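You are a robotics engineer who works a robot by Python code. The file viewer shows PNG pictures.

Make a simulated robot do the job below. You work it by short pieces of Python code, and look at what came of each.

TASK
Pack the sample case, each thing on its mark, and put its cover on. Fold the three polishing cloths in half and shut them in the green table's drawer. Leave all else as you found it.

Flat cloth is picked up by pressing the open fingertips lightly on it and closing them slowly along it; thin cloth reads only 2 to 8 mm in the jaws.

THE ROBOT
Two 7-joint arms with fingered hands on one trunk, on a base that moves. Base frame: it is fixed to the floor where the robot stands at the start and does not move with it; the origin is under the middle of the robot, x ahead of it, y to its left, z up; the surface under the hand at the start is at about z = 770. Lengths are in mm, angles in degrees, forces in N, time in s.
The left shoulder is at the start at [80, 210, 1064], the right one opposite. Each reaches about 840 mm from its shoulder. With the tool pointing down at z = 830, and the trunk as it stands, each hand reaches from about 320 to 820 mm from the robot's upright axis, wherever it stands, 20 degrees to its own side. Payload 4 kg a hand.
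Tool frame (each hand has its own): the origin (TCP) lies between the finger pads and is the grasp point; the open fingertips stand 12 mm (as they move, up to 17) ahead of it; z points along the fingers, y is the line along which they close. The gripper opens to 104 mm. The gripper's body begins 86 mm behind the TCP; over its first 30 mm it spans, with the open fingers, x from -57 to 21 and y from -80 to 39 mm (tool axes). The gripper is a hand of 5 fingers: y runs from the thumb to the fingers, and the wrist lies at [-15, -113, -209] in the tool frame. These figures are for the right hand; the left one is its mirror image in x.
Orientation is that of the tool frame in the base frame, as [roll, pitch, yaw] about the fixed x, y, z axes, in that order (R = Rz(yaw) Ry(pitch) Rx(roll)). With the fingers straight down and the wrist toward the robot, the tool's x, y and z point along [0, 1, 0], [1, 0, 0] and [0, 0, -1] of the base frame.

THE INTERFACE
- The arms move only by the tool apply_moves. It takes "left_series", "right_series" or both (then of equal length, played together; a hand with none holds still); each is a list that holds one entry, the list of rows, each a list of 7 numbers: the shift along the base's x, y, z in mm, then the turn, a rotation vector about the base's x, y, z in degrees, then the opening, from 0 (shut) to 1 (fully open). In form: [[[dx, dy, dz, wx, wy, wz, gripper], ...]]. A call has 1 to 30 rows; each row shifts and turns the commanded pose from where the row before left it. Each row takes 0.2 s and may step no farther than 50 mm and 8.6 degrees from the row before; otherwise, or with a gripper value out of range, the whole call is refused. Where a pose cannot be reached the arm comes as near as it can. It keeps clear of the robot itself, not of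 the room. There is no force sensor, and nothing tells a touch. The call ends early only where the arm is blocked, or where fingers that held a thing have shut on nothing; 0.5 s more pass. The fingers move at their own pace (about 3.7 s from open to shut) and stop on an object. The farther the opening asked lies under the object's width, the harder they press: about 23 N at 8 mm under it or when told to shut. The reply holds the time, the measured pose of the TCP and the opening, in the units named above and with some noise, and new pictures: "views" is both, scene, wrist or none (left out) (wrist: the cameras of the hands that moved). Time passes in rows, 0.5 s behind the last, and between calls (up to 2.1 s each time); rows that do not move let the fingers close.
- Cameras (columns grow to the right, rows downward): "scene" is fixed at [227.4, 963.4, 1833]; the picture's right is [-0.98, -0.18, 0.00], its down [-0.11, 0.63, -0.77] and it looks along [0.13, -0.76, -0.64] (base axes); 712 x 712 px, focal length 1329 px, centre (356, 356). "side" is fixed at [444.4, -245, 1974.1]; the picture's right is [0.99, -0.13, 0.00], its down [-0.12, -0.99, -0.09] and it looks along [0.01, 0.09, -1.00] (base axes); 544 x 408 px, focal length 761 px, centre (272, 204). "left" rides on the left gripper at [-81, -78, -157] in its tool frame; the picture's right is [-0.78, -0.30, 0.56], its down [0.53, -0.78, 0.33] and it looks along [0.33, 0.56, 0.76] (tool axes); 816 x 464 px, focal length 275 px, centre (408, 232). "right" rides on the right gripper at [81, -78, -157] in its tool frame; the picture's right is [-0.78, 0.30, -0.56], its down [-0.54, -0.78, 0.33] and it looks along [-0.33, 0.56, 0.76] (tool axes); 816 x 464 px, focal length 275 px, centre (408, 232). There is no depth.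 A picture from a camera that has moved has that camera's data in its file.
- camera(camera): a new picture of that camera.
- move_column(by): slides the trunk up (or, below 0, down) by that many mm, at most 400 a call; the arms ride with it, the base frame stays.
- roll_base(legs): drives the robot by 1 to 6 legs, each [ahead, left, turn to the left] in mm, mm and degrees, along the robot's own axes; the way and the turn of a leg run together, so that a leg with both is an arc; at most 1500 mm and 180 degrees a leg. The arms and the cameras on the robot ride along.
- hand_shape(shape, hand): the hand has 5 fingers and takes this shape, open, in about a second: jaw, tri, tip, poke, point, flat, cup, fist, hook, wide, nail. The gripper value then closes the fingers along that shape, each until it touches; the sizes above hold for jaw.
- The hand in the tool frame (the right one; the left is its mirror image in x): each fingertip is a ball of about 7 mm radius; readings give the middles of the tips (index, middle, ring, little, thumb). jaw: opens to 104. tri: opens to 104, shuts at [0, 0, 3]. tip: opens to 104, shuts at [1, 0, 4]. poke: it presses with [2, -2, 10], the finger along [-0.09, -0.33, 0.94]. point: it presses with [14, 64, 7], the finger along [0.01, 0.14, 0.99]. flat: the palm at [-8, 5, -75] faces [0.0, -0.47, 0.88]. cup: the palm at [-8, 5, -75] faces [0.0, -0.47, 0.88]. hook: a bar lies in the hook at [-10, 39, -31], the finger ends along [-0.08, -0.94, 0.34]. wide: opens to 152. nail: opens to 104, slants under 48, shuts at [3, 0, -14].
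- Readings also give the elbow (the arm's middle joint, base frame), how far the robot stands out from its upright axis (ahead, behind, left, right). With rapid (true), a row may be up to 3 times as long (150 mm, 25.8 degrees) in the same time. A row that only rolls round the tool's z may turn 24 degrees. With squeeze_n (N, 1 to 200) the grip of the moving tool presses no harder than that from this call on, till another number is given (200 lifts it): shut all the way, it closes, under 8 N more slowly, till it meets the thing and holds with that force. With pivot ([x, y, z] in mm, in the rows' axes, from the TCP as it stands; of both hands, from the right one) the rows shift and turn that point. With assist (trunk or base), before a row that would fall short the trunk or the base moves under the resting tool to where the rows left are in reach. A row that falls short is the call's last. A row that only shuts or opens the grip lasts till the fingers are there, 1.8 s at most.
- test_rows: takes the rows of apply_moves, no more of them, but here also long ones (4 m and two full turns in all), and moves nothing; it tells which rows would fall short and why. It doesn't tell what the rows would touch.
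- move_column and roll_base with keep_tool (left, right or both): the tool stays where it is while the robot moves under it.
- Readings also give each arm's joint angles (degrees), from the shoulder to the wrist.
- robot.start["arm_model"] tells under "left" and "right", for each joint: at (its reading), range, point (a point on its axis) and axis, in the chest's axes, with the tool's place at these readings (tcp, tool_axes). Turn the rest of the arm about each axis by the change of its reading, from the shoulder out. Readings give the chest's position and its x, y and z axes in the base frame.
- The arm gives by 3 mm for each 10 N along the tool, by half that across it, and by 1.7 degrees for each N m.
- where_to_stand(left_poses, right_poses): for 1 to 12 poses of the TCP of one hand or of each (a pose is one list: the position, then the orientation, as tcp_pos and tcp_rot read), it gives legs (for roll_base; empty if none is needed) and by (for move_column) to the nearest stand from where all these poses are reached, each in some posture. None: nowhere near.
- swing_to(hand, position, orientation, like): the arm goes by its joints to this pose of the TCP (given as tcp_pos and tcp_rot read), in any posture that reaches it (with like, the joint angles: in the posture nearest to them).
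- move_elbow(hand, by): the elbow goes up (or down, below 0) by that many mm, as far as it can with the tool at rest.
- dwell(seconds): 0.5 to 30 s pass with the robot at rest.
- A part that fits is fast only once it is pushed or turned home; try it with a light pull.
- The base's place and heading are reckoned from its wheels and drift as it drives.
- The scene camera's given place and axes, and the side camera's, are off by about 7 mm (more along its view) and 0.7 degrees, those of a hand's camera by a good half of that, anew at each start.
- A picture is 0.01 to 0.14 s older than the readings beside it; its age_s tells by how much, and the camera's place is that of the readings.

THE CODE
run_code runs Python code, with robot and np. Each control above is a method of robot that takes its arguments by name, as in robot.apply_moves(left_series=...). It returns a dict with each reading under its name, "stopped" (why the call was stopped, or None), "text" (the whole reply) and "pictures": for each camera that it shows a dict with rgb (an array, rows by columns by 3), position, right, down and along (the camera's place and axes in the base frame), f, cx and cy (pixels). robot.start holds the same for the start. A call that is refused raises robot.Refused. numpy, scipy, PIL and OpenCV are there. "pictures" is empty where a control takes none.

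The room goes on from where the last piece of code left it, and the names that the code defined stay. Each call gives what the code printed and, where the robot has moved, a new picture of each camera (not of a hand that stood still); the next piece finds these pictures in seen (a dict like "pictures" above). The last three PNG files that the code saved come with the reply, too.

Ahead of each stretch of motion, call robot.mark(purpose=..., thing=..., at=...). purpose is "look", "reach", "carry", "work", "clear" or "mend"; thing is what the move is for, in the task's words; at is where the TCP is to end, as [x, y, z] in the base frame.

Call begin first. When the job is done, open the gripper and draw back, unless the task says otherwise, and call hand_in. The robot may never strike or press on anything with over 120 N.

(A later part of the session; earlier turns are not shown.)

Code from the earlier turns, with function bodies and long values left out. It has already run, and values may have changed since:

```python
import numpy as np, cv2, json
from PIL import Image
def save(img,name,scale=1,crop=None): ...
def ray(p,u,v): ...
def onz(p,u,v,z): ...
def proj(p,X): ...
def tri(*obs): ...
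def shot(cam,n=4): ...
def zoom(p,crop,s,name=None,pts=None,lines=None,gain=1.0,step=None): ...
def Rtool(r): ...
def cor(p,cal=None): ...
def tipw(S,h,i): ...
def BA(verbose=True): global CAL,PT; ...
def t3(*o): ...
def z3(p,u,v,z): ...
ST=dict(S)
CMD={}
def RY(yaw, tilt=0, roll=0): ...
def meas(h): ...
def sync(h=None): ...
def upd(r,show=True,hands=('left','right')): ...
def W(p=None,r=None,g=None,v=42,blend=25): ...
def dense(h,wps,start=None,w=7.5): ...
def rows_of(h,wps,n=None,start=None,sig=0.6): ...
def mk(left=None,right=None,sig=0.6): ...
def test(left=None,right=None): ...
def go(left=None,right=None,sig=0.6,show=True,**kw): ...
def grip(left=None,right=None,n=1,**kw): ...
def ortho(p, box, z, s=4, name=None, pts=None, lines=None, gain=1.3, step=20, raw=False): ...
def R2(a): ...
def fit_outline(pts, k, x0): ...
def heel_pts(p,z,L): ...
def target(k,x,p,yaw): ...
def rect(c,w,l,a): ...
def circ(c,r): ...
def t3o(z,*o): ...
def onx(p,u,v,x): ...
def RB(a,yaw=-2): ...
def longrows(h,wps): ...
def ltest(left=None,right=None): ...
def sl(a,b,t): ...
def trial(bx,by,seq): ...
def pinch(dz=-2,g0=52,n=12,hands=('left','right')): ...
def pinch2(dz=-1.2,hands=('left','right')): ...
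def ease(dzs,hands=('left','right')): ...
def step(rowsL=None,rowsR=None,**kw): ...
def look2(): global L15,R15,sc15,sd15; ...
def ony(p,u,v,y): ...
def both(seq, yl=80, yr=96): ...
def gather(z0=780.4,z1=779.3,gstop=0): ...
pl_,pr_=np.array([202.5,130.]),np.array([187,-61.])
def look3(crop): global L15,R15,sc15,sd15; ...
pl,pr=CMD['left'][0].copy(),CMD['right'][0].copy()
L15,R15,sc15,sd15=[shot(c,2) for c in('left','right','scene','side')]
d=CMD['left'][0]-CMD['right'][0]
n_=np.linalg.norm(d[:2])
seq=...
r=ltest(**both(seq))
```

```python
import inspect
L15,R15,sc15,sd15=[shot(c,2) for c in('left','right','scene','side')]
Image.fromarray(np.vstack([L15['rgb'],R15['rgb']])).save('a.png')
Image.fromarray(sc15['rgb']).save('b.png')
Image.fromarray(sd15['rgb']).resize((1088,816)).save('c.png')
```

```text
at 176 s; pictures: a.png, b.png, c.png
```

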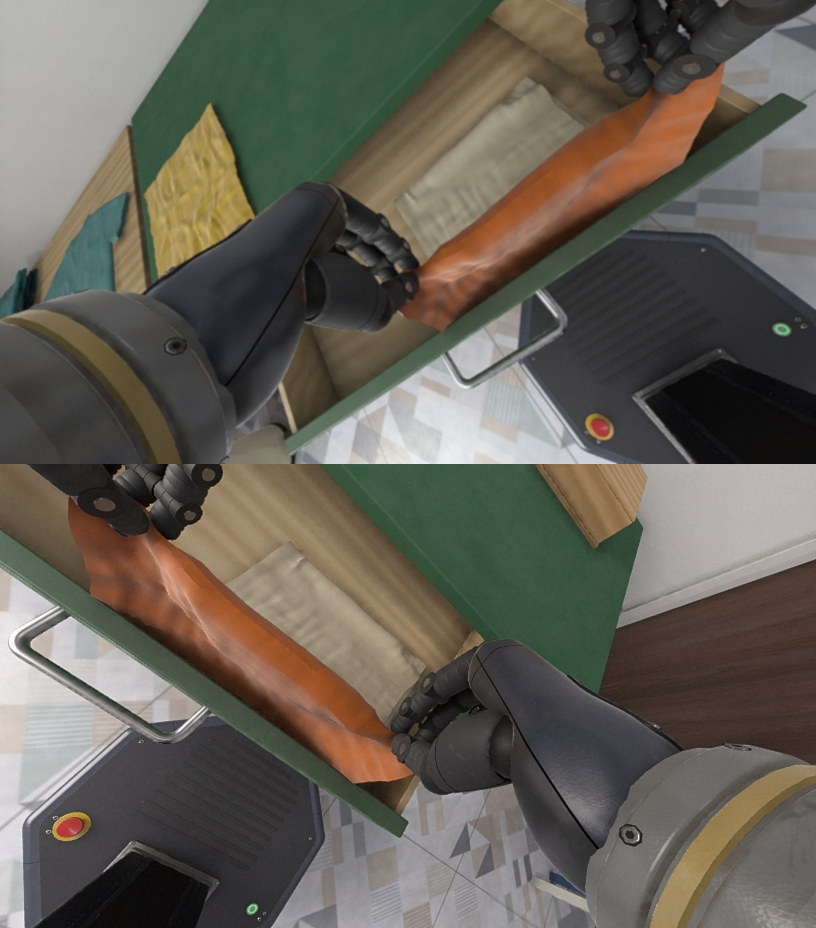

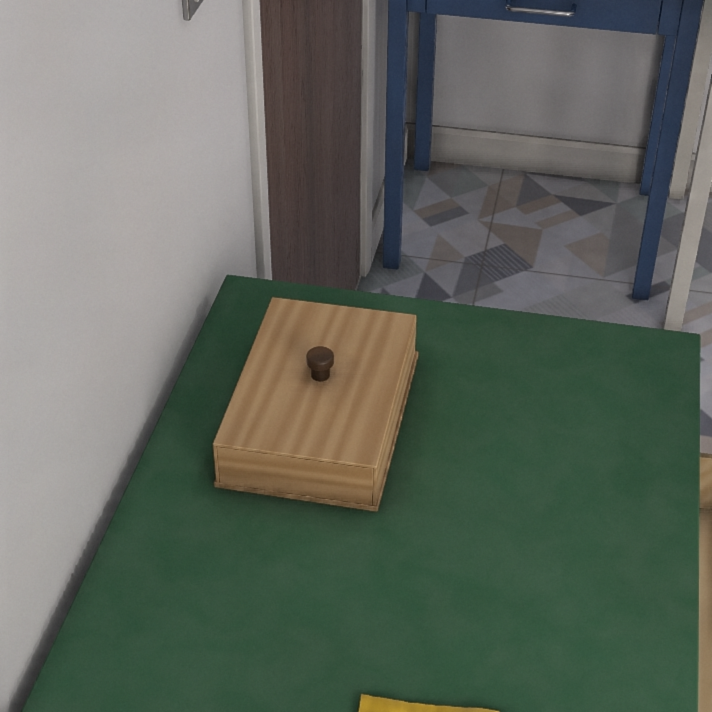

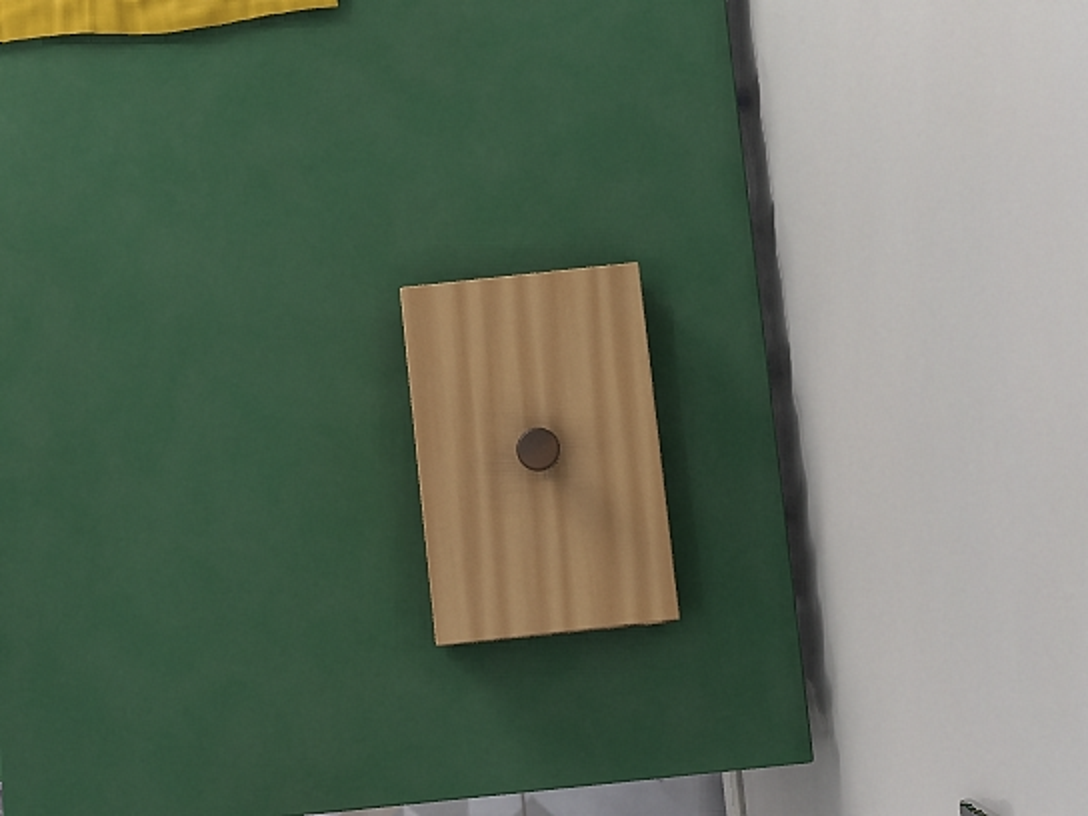

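```python
robot.mark(purpose='carry',thing='orange polishing cloth',at=[-53,-52,690])
seq2=[(-199,-47,822,-12,12),(-176,-48,800,-12,14),(-92,-51,718,-9,16),(-62,-52,696,-3,10),(-53,-52,690,1,6)]
go(**both(seq2))
L15,R15=[shot(c,2) for c in('left','right')]
Image.fromarray(np.vstack([L15['rgb'],R15['rgb']])).save('a.png')
a=ortho(L15,(-250,20,-230,110),668,2.2);b=ortho(R15,(-250,20,-230,110),668,2.2)
Image.fromarray(np.hstack([a,b])).save('b.png')
```

```text
left [-50.5, 43.3, 690.2] [179.2, -0.2, 79.9] w 3.9 elb [-429.0, 220.0, 908.0] q [-60.9, -20.4, 34.6, 101.3, -2.9, -48.7, 23.3]
right [-56.5, -148.8, 689.8] [179.0, 0.3, 95.9] w 2.7 elb [-117.0, -418.0, 1065.0] q [21.9, 63.8, -136.5, 97.1, 7.0, -64.6, 116.5]
t 179.7 chest [-441.8, -89.0, 1183.8] base [-443.3, -91.0, -1.1]
at 180 s; pictures: scene, right, left, side, a.png, b.png
```

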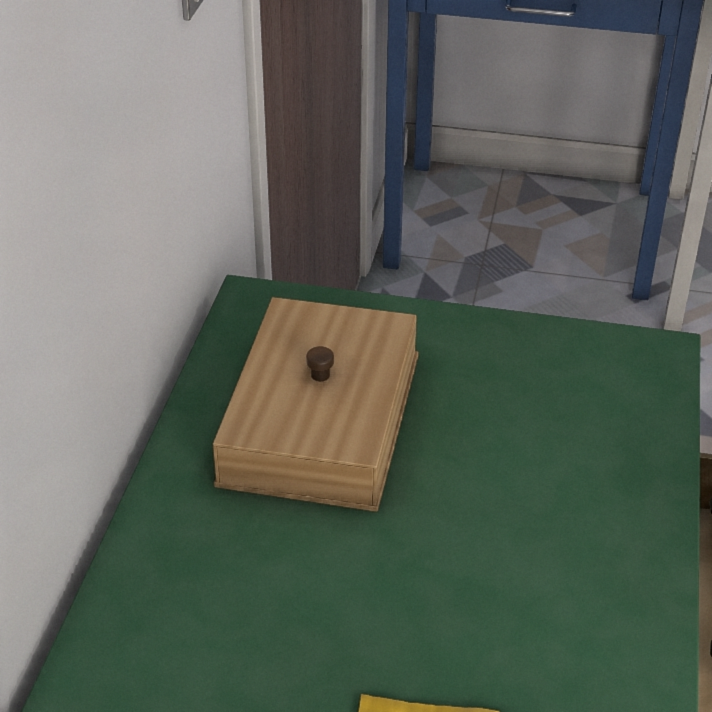

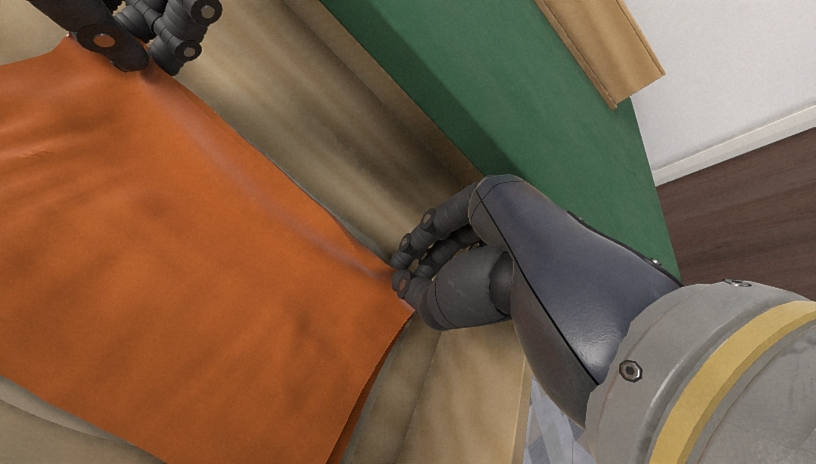

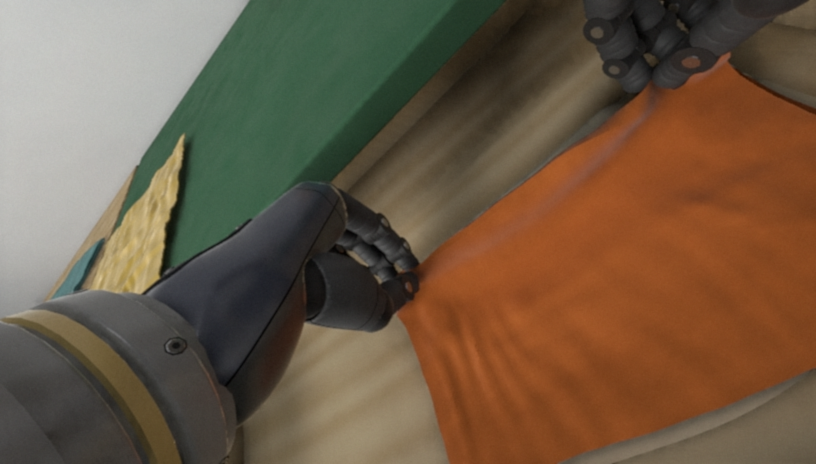

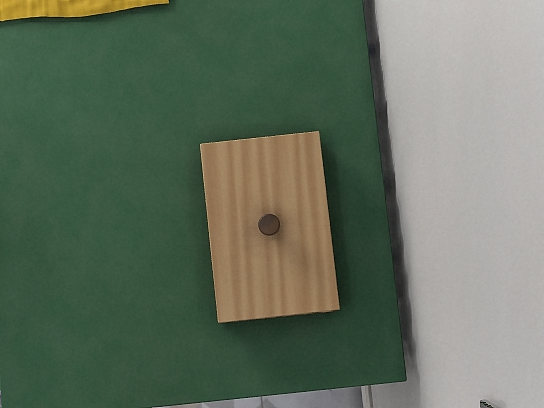

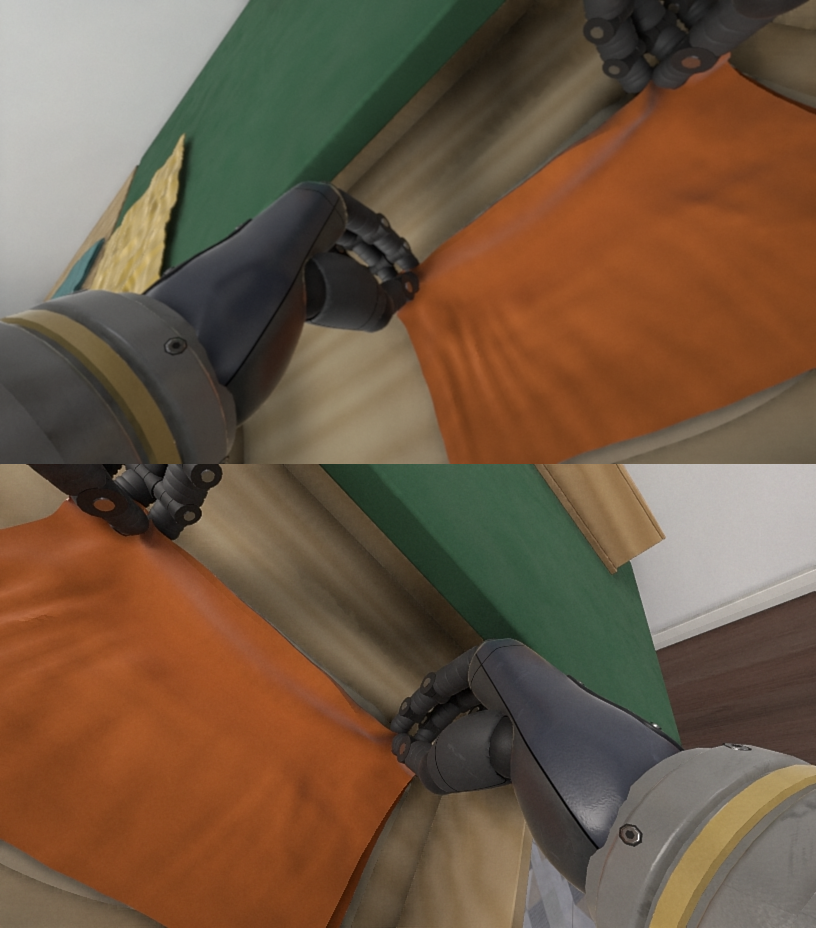

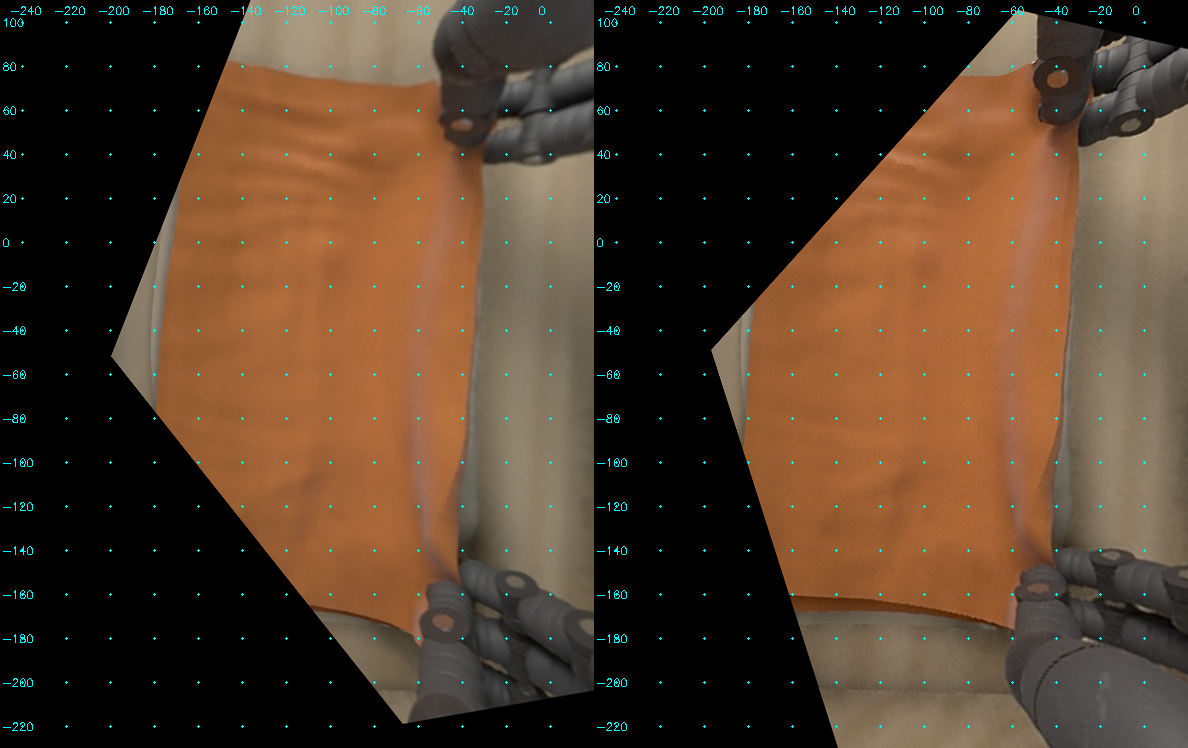

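```python
robot.mark(purpose='clear',thing='orange polishing cloth',at=[-85,-45,815])
grip(left=30,right=30)
go(**both([(-56,-52,706,1,10),(-72,-52,722,0,14),(-85,-45,815,0,30)]))
L15,R15=[shot(c,2) for c in('left','right')]
Image.fromarray(np.vstack([L15['rgb'],R15['rgb']])).save('a.png')
a=ortho(L15,(-250,20,-230,110),668,2.2);b=ortho(R15,(-250,20,-230,110),668,2.2)
Image.fromarray(np.hstack([a,b])).save('b.png')
```

```text
left [-50.3, 43.1, 690.7] [179.1, -0.1, 79.9] w 31.6 elb [-429.0, 220.0, 908.0] q [-60.8, -20.4, 34.5, 101.3, -2.9, -48.7, 23.4]
right [-56.7, -148.9, 690.3] [179.0, 0.3, 95.8] w 31.2 elb [-117.0, -418.0, 1065.0] q [22.0, 63.9, -136.4, 97.2, 7.1, -64.7, 116.5]
t 180.8 chest [-441.9, -89.1, 1183.7] base [-443.3, -91.0, -1.1]
[[-5.9, 22.0, 4.1], [11.3, 22.3, 3.2], [28.0, 21.8, -0.2], [41.7, 24.2, -12.0], [0.3, -23.5, 2.5]]
[[6.2, 21.9, 3.7], [-11.0, 22.6, 2.2], [-28.3, 21.7, -0.4], [-42.8, 23.6, -12.3], [0.4, -23.1, 3.5]]
left [-82.2, 50.6, 815.8] [179.9, 0.2, 80.0] w 32.0 elb [-435.0, 223.0, 911.0] q [-59.7, -21.8, 38.3, 126.7, 2.7, -73.2, 18.4]
right [-88.7, -141.9, 815.0] [-180.0, 0.3, 95.8] w 31.2 elb [-103.0, -433.0, 1124.0] q [23.2, 76.4, -125.1, 120.3, 21.7, -79.8, 111.5]
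t 183.1 chest [-441.9, -89.1, 1183.4] base [-443.3, -91.0, -1.1]
at 183 s; pictures: scene, right, left, side, a.png, b.png
```

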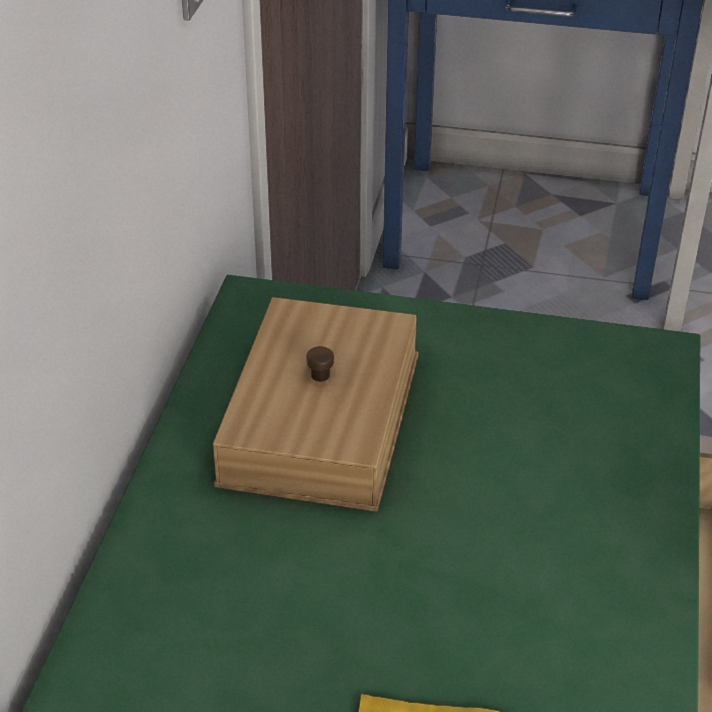

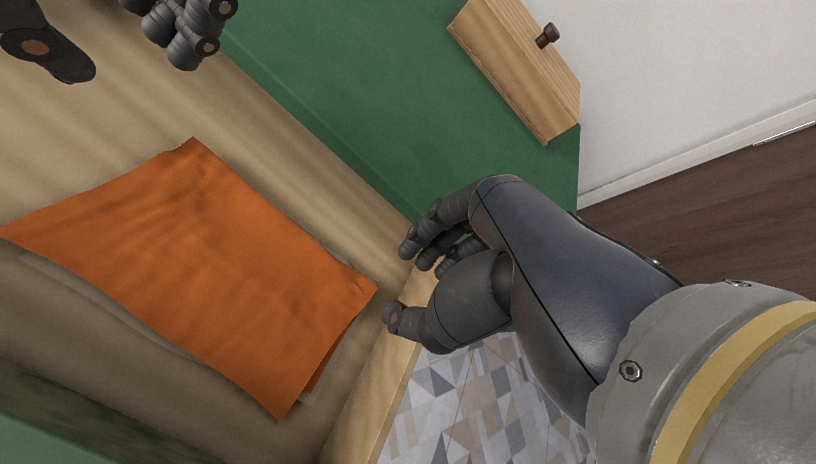

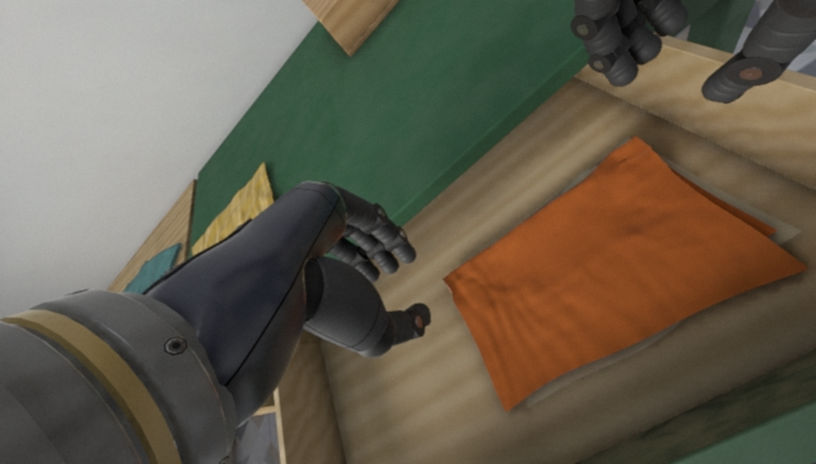

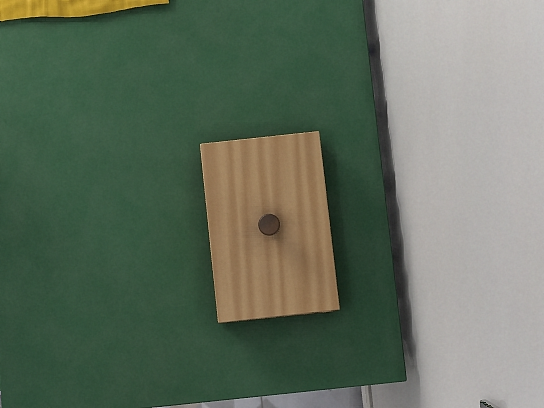

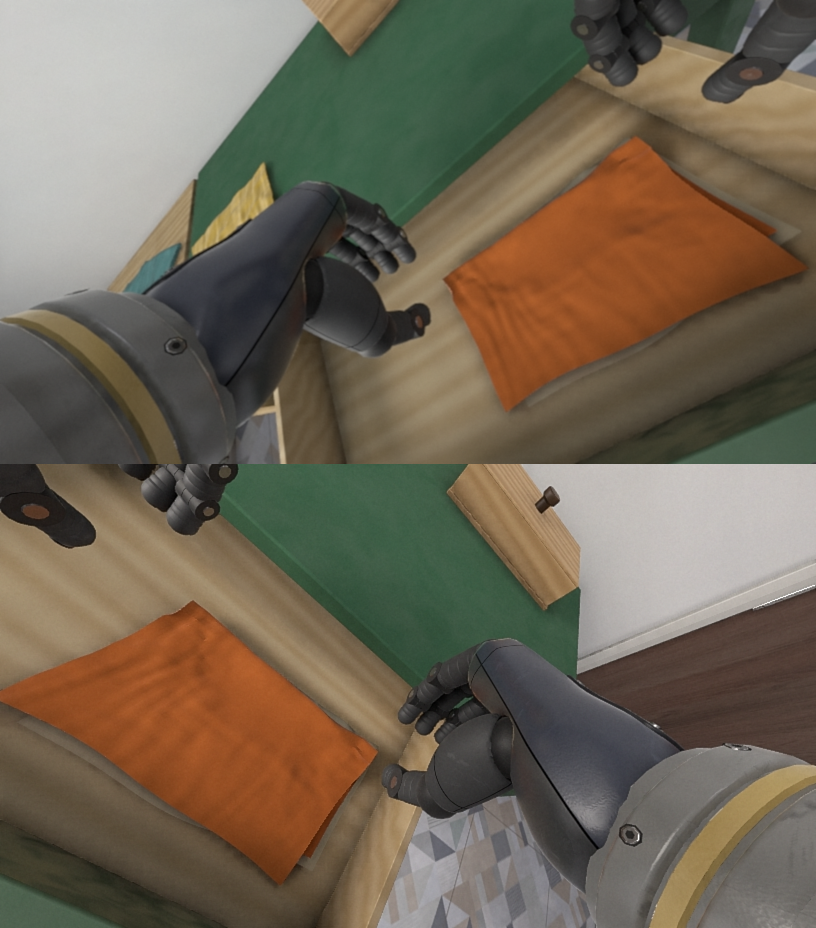

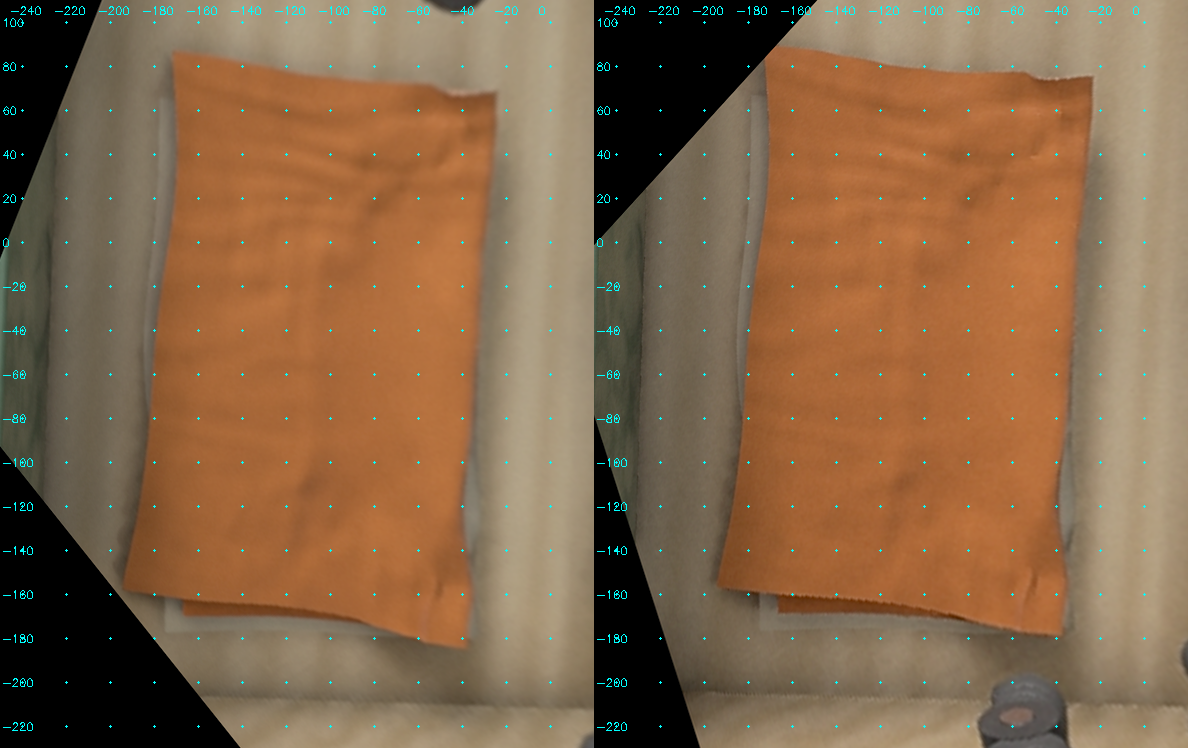

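```python
pics={k:v for k,v in list(globals().items()) if isinstance(v,dict) and 'rgb' in v and 'position' in v}
G=np.array([[x,y,z] for x in(-700,-450,-200) for y in (250,450,650) for z in(0,)],float)
res=[]
for k,p in pics.items():
    try:
        uv=proj(p,G);fr=((G-p['position'])@np.array(p['along']))>1
        h,w=p['rgb'].shape[:2]
        ok=fr&(uv[:,0]>0)&(uv[:,0]<w)&(uv[:,1]>0)&(uv[:,1]<h)
        res.append((int(ok.sum()),k,np.round(p['position']).tolist(),ok.astype(int).tolist()))
    except Exception as e: pass
res.sort(reverse=True)
for r_ in res[:12]: print(r_)
ims=[pics[r_[1]]['rgb'] for r_ in res[:4] if pics[r_[1]]['rgb'].shape[1]==816]
while len(ims)<4: ims.append(np.zeros_like(ims[0]))
Image.fromarray(np.vstack([np.hstack(ims[:2]),np.hstack(ims[2:4])])).save('a.png')
```

```text
(7, 'L3', [599.0, 333.0, 954.0], [0, 1, 1, 0, 1, 1, 1, 1, 1])
(7, 'L2', [600.0, 333.0, 998.0], [0, 1, 1, 0, 1, 1, 1, 1, 1])
(7, 'L1', [575.0, 296.0, 1098.0], [0, 1, 1, 0, 1, 1, 1, 1, 1])
(6, 'R13', [-219.0, -451.0, 1067.0], [0, 0, 0, 1, 1, 1, 1, 1, 1])
(6, 'R12', [-219.0, -451.0, 1067.0], [0, 0, 0, 1, 1, 1, 1, 1, 1])
(6, 'R11', [-222.0, -450.0, 1068.0], [0, 0, 0, 1, 1, 1, 1, 1, 1])
(6, 'L16', [-251.0, -18.0, 1010.0], [0, 0, 0, 1, 1, 1, 1, 1, 1])
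(5, 'R16', [-255.0, -70.0, 1008.0], [0, 0, 0, 1, 1, 0, 1, 1, 1])
(3, 'L11', [-189.0, 130.0, 1088.0], [0, 0, 0, 0, 0, 0, 1, 1, 1])
(2, 'R7', [392.0, -308.0, 984.0], [0, 0, 0, 0, 0, 0, 0, 1, 1])
(2, 'L15', [-172.0, -15.0, 973.0], [0, 0, 0, 0, 0, 0, 1, 1, 0])
(1, 'sd9', [444.0, -245.0, 1974.0], [0, 0, 0, 0, 0, 0, 1, 0, 0])
at 183 s; pictures: a.png
```

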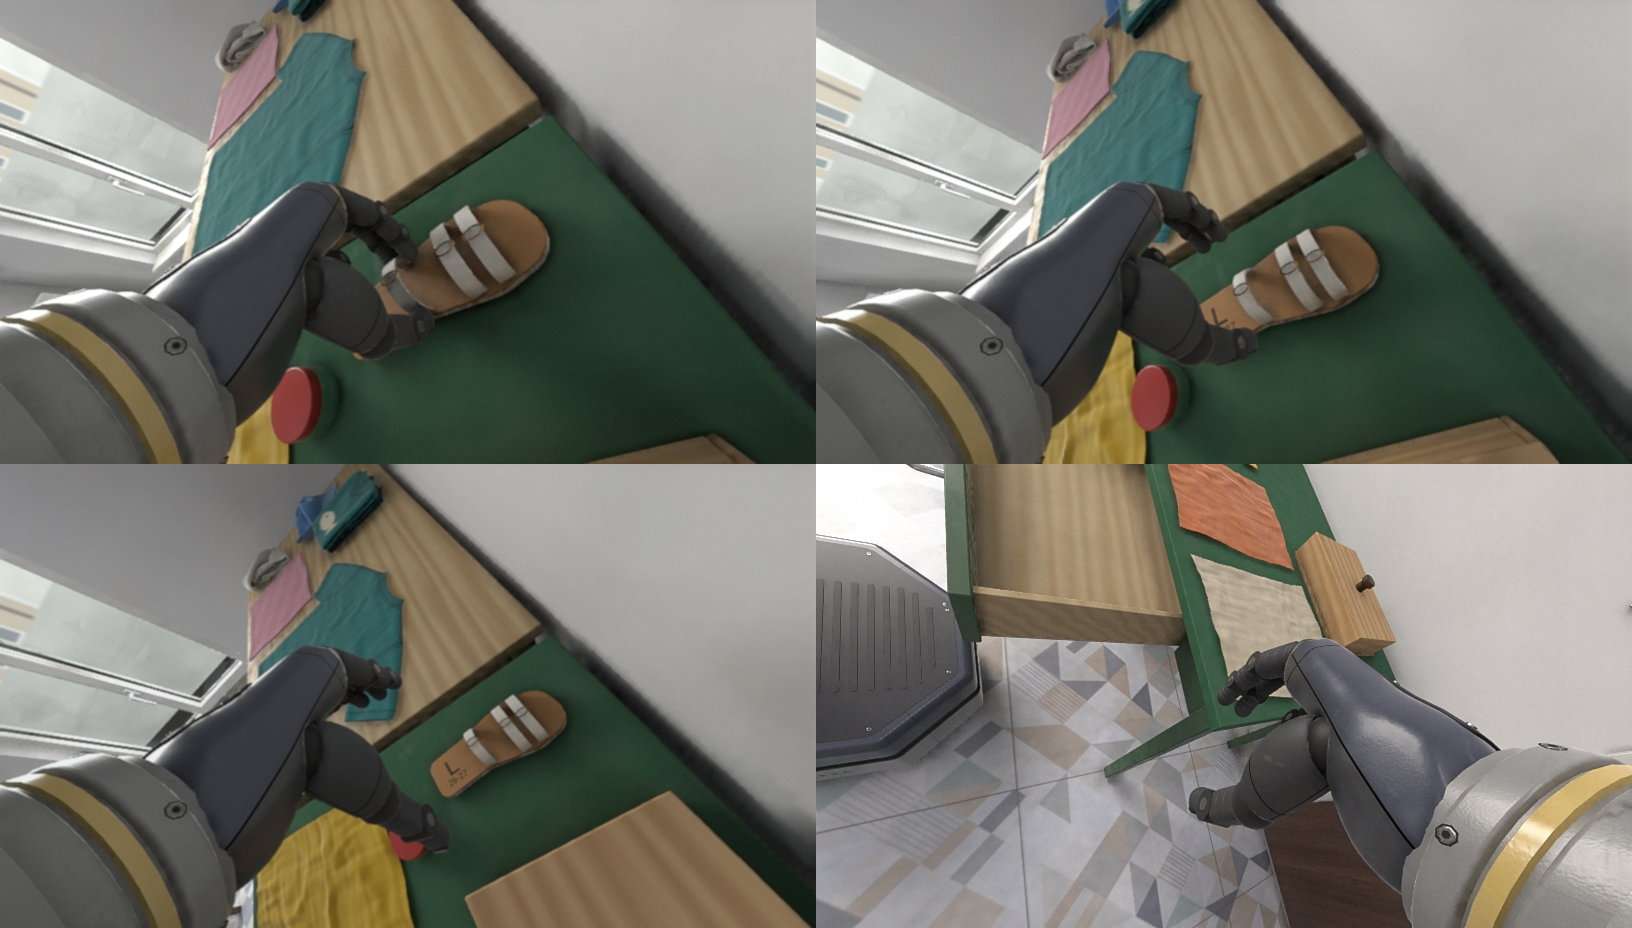

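```python
def foot(cx,cy,z=0): return np.array([[cx+a,cy+b,z] for a,b in((-270,-270),(270,-270),(270,270),(-270,270))],float)
ims=[]
for k in ('R16','L16','L11','R11'):
    p=pics[k];im=p['rgb'].copy()
    F=foot(-445,220);pts=np.vstack([np.linspace(F[i],F[(i+1)%4],30) for i in range(4)])
    ok=((pts-p['position'])@np.array(p['along']))>1
    for u,v in proj(p,pts[ok]):
        if abs(u)<3000 and abs(v)<3000: cv2.circle(im,(int(u),int(v)),2,(255,0,255),-1)
    ims.append(im)
Image.fromarray(np.vstack([np.hstack(ims[:2]),np.hstack(ims[2:4])])).save('a.png')
print(sorted(pics))
```

```text
['L0', 'L1', 'L10', 'L11', 'L12', 'L13', 'L14', 'L15', 'L16', 'L17', 'L2', 'L3', 'L4', 'L5', 'L6', 'L7', 'L8', 'L9', 'R0', 'R1', 'R11', 'R12', 'R13', 'R14', 'R15', 'R16', 'R17', 'R2_', 'R3', 'R4', 'R5', 'R6', 'R7', 'R8', 'R9', 'sc', 'sc1', 'sc10', 'sc11', 'sc12', 'sc14', 'sc15', 'sc17', 'sc3', 'sc4', 'sc5', 'sc6', 'sc7', 'sc8', 'sc9', 'sd', 'sd1', 'sd10', 'sd11', 'sd14', 'sd15', 'sd17', 'sd3', 'sd4', 'sd5', 'sd6', 'sd7', 'sd8', 'sd9']
at 183 s; pictures: a.png
```

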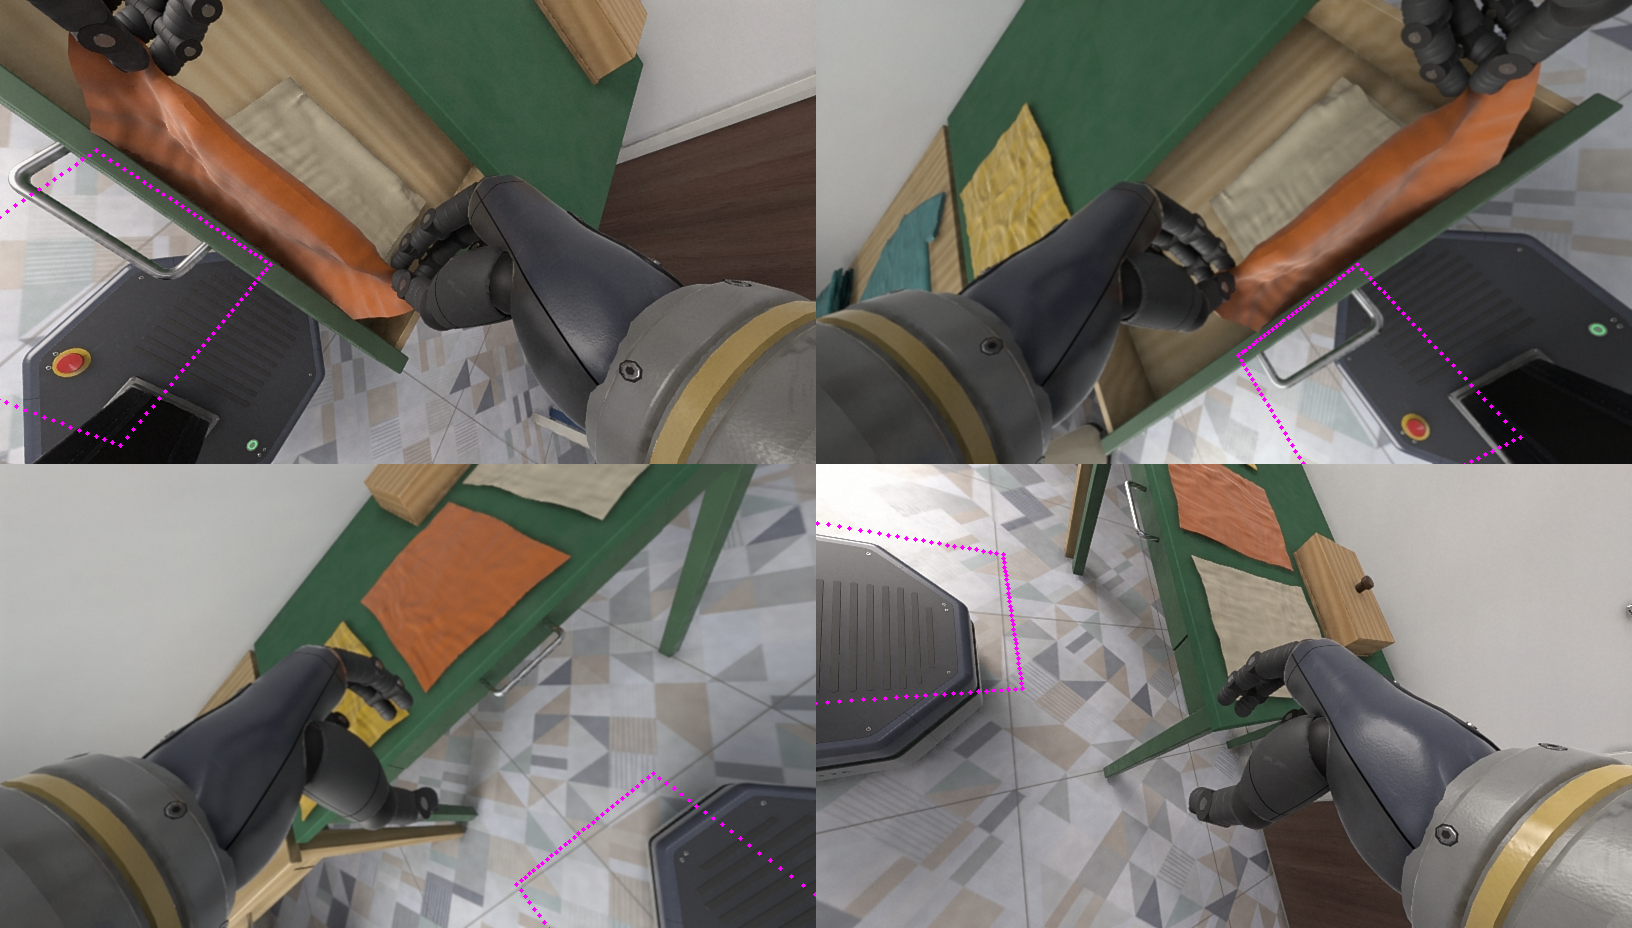

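```python
DH=np.array([np.sin(np.radians(1)),np.cos(np.radians(1)),0])*191
def ypath(D,ym=138):
    s=[(150,339,860,0,30),(197,339,793,0,30),(197,339,780,0,30),(194,339,910,0,30),(157,320,950,0,30),(20,ym+60,955,0,28),(-55,ym+15,940,-6,28),(-135,ym+5,880,-12,24),(-195,ym+3,832,-12,16),(-172,ym+2,800,-12,14),(-86,ym,718,-9,16),(-56,ym,696,-3,10),(-47,ym,690,1,6),(-70,ym,722,0,10),(-85,ym,815,0,30)]
    return [(a,b-D,c,d,e) for a,b,c,d,e in s]
for D in (230,270,310):
    print(D);ltest(**both(ypath(D)))
```

```text
230
['every row is in reach', 'left fingertips at the last pose, as now bent (base frame): [[-64.0, -7.0, 812.0], [-61.0, 10.0, 811.0], [-58.0, 27.0, 815.0], [-53.0, 40.0, 827.0], [-108.0, 7.0, 813.0]]']
270
['every row is in reach', 'left fingertips at the last pose, as now bent (base frame): [[-64.0, -47.0, 812.0], [-61.0, -30.0, 811.0], [-58.0, -13.0, 815.0], [-53.0, 0.0, 827.0], [-108.0, -33.0, 813.0]]']
310
['every row is in reach', 'left fingertips at the last pose, as now bent (base frame): [[-64.0, -87.0, 812.0], [-61.0, -70.0, 811.0], [-58.0, -53.0, 815.0], [-53.0, -40.0, 827.0], [-108.0, -73.0, 813.0]]']
at 183 s; pictures: scene, side
```

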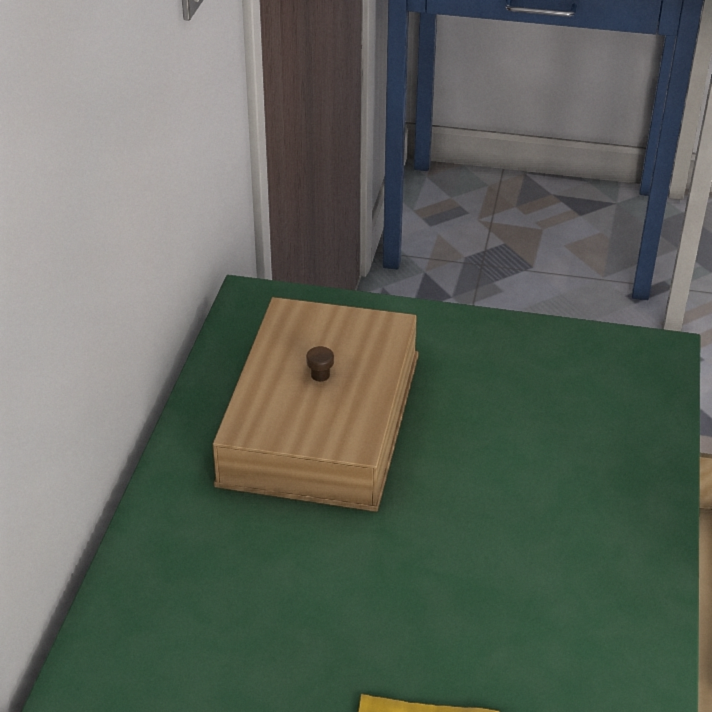

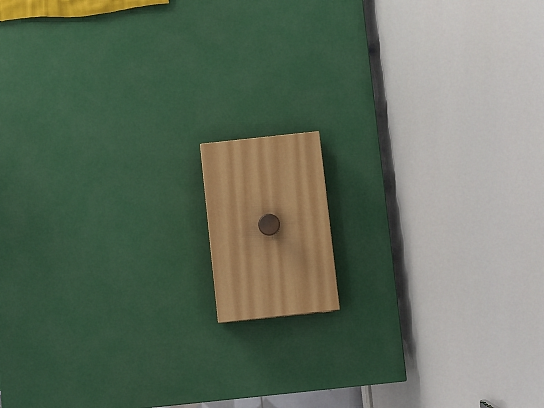

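```python
robot.mark(purpose='reach',thing='yellow polishing cloth',at=[196,339,790])
r=robot.roll_base(legs=[[-4,270,0]]);upd(r);sync()
print(r['stopped'])
L18,R18=[shot(c,2) for c in('left','right')]
Image.fromarray(np.vstack([L18['rgb'],R18['rgb']])).save('a.png')
a=ortho(L18,(-250,40,-230,330),662,1.8);b=ortho(R18,(-250,40,-230,330),662,1.8)
Image.fromarray(np.hstack([a,b])).save('b.png')
print(CMD['left'][0],CMD['right'][0],CMD['left'][2],CMD['right'][2])
```

```text
left [-84.8, 325.2, 815.2] [179.8, 0.4, 80.2] w 32.0 elb [-437.0, 494.0, 911.0] q [-59.8, -21.7, 38.1, 126.6, 2.3, -73.3, 18.7]
right [-90.7, 132.6, 815.5] [179.9, 0.5, 96.0] w 31.2 elb [-104.0, -163.0, 1124.0] q [23.4, 76.4, -125.2, 120.5, 21.5, -79.7, 111.5]
t 184.8 chest [-444.0, 186.5, 1183.4] base [-445.4, 180.2, -0.3]
None
[-84.8 325.2 815.2] [-90.7 132.6 815.5] 0.28846153846153844 0.28846153846153844
at 185 s; pictures: scene, right, left, side, a.png, b.png
```

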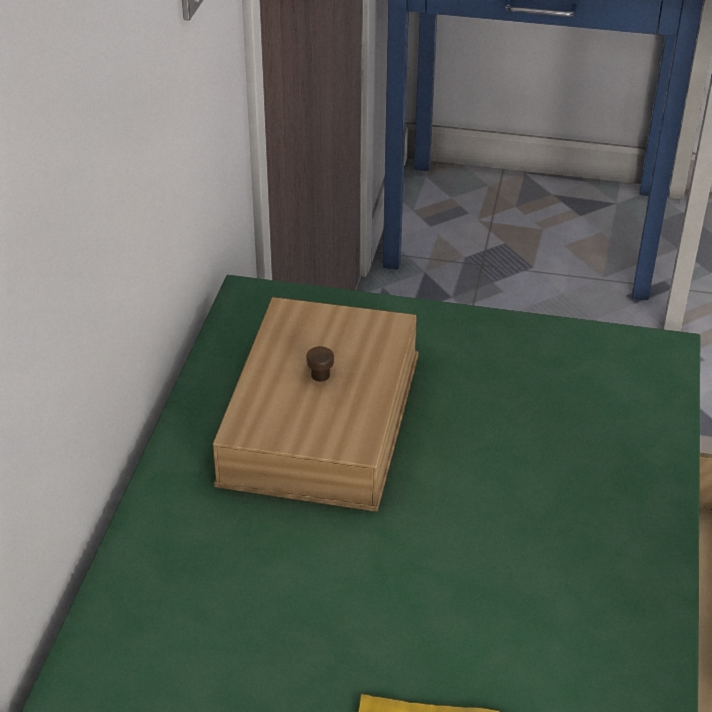

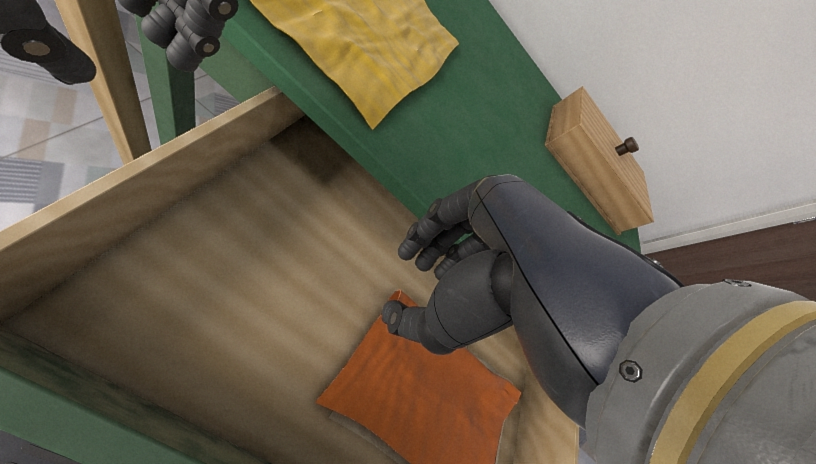

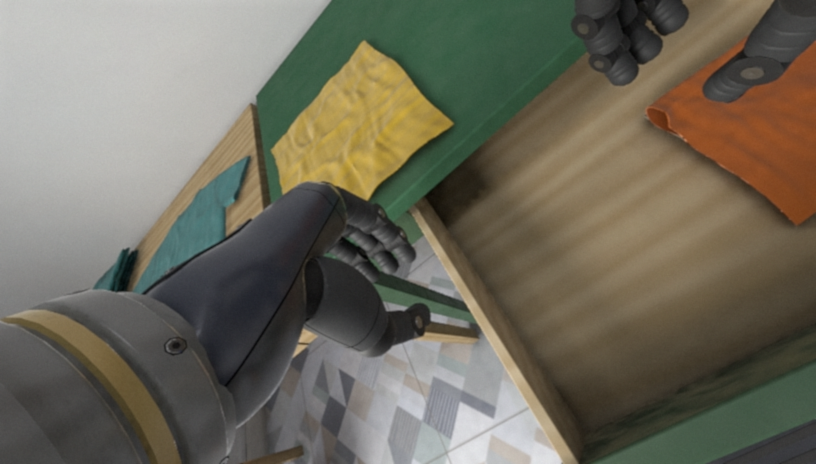

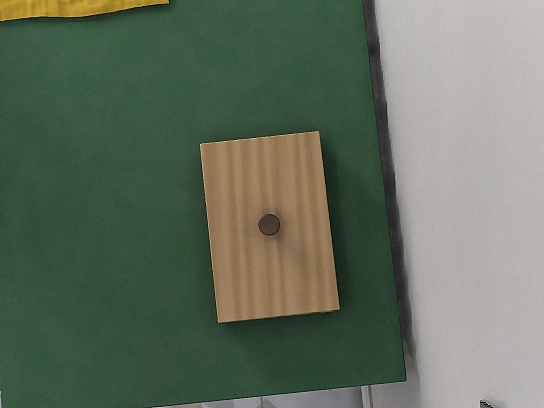

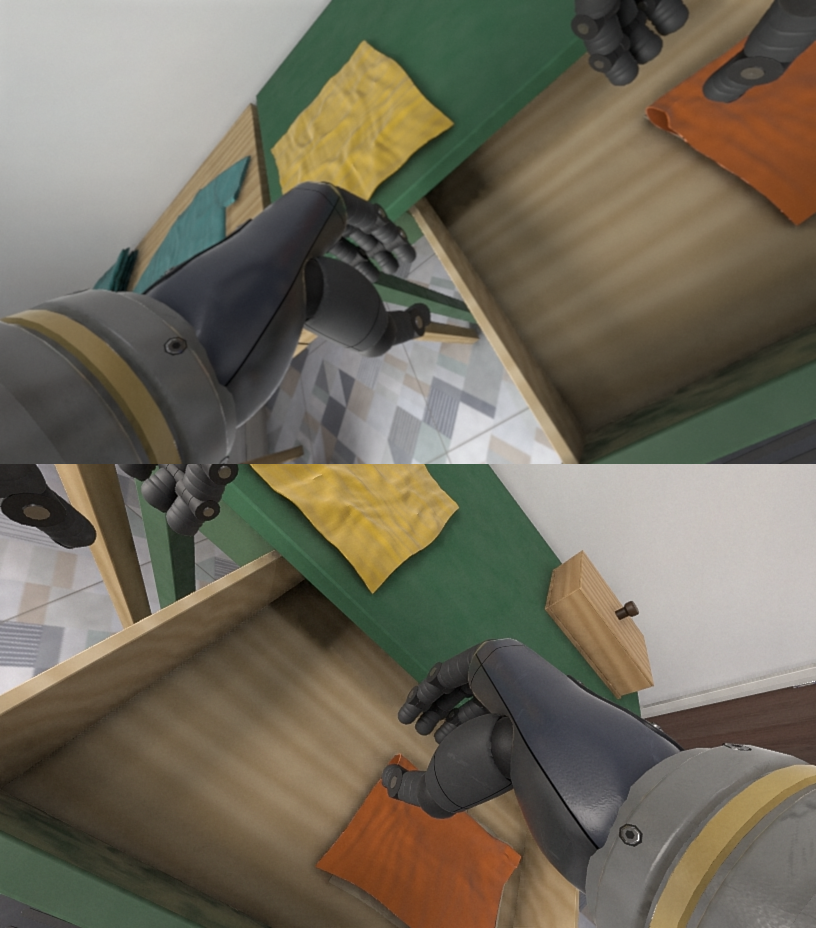

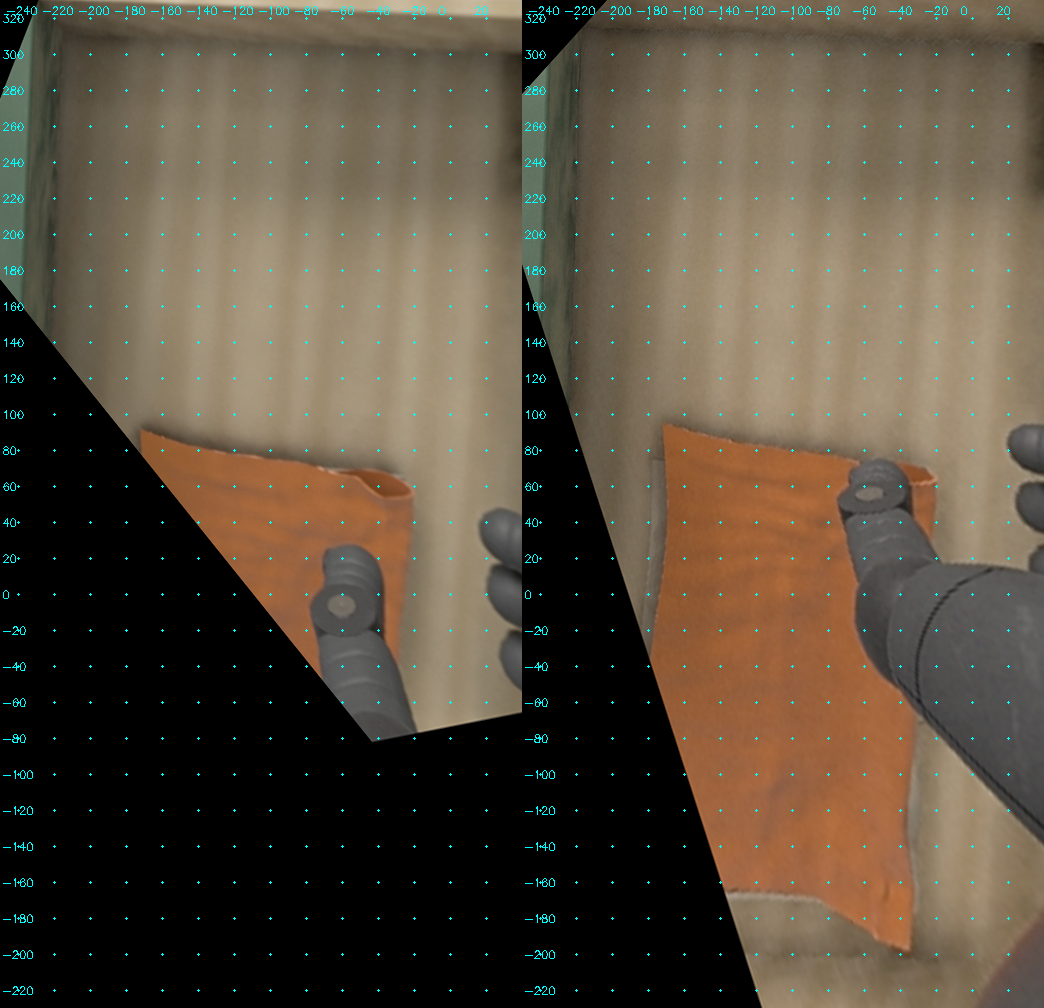

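```python
a=ortho(L18,(0,380,180,520),773,2.0);b=ortho(R18,(0,380,180,520),773,2.0)
Image.fromarray(np.hstack([a,b])).save('b.png')
for n,p,pts in (('L',L18,[(364,40),(454,123),(271,149)]),('R',R18,[(459,43),(373,129)])):
    print(n,[np.round(z3(p,u,v,773),1) for u,v in pts])
print(t3((L18,364,40),(R18,459,43)),t3((L18,454,123),(R18,373,129)))
```

```text
L [array([350.8, 204.8, 773. ]), array([ 48.1, 214.3, 773. ]), array([353.2, 460.1, 773. ])]
R [array([358.5, 212.7, 773. ]), array([ 49.4, 219.4, 773. ])]
(array([282.1, 211.6, 800.2]), [0.9, 0.9]) (array([ 28.4, 218. , 791. ]), [0.2, 0.2])
at 185 s; pictures: b.png
```

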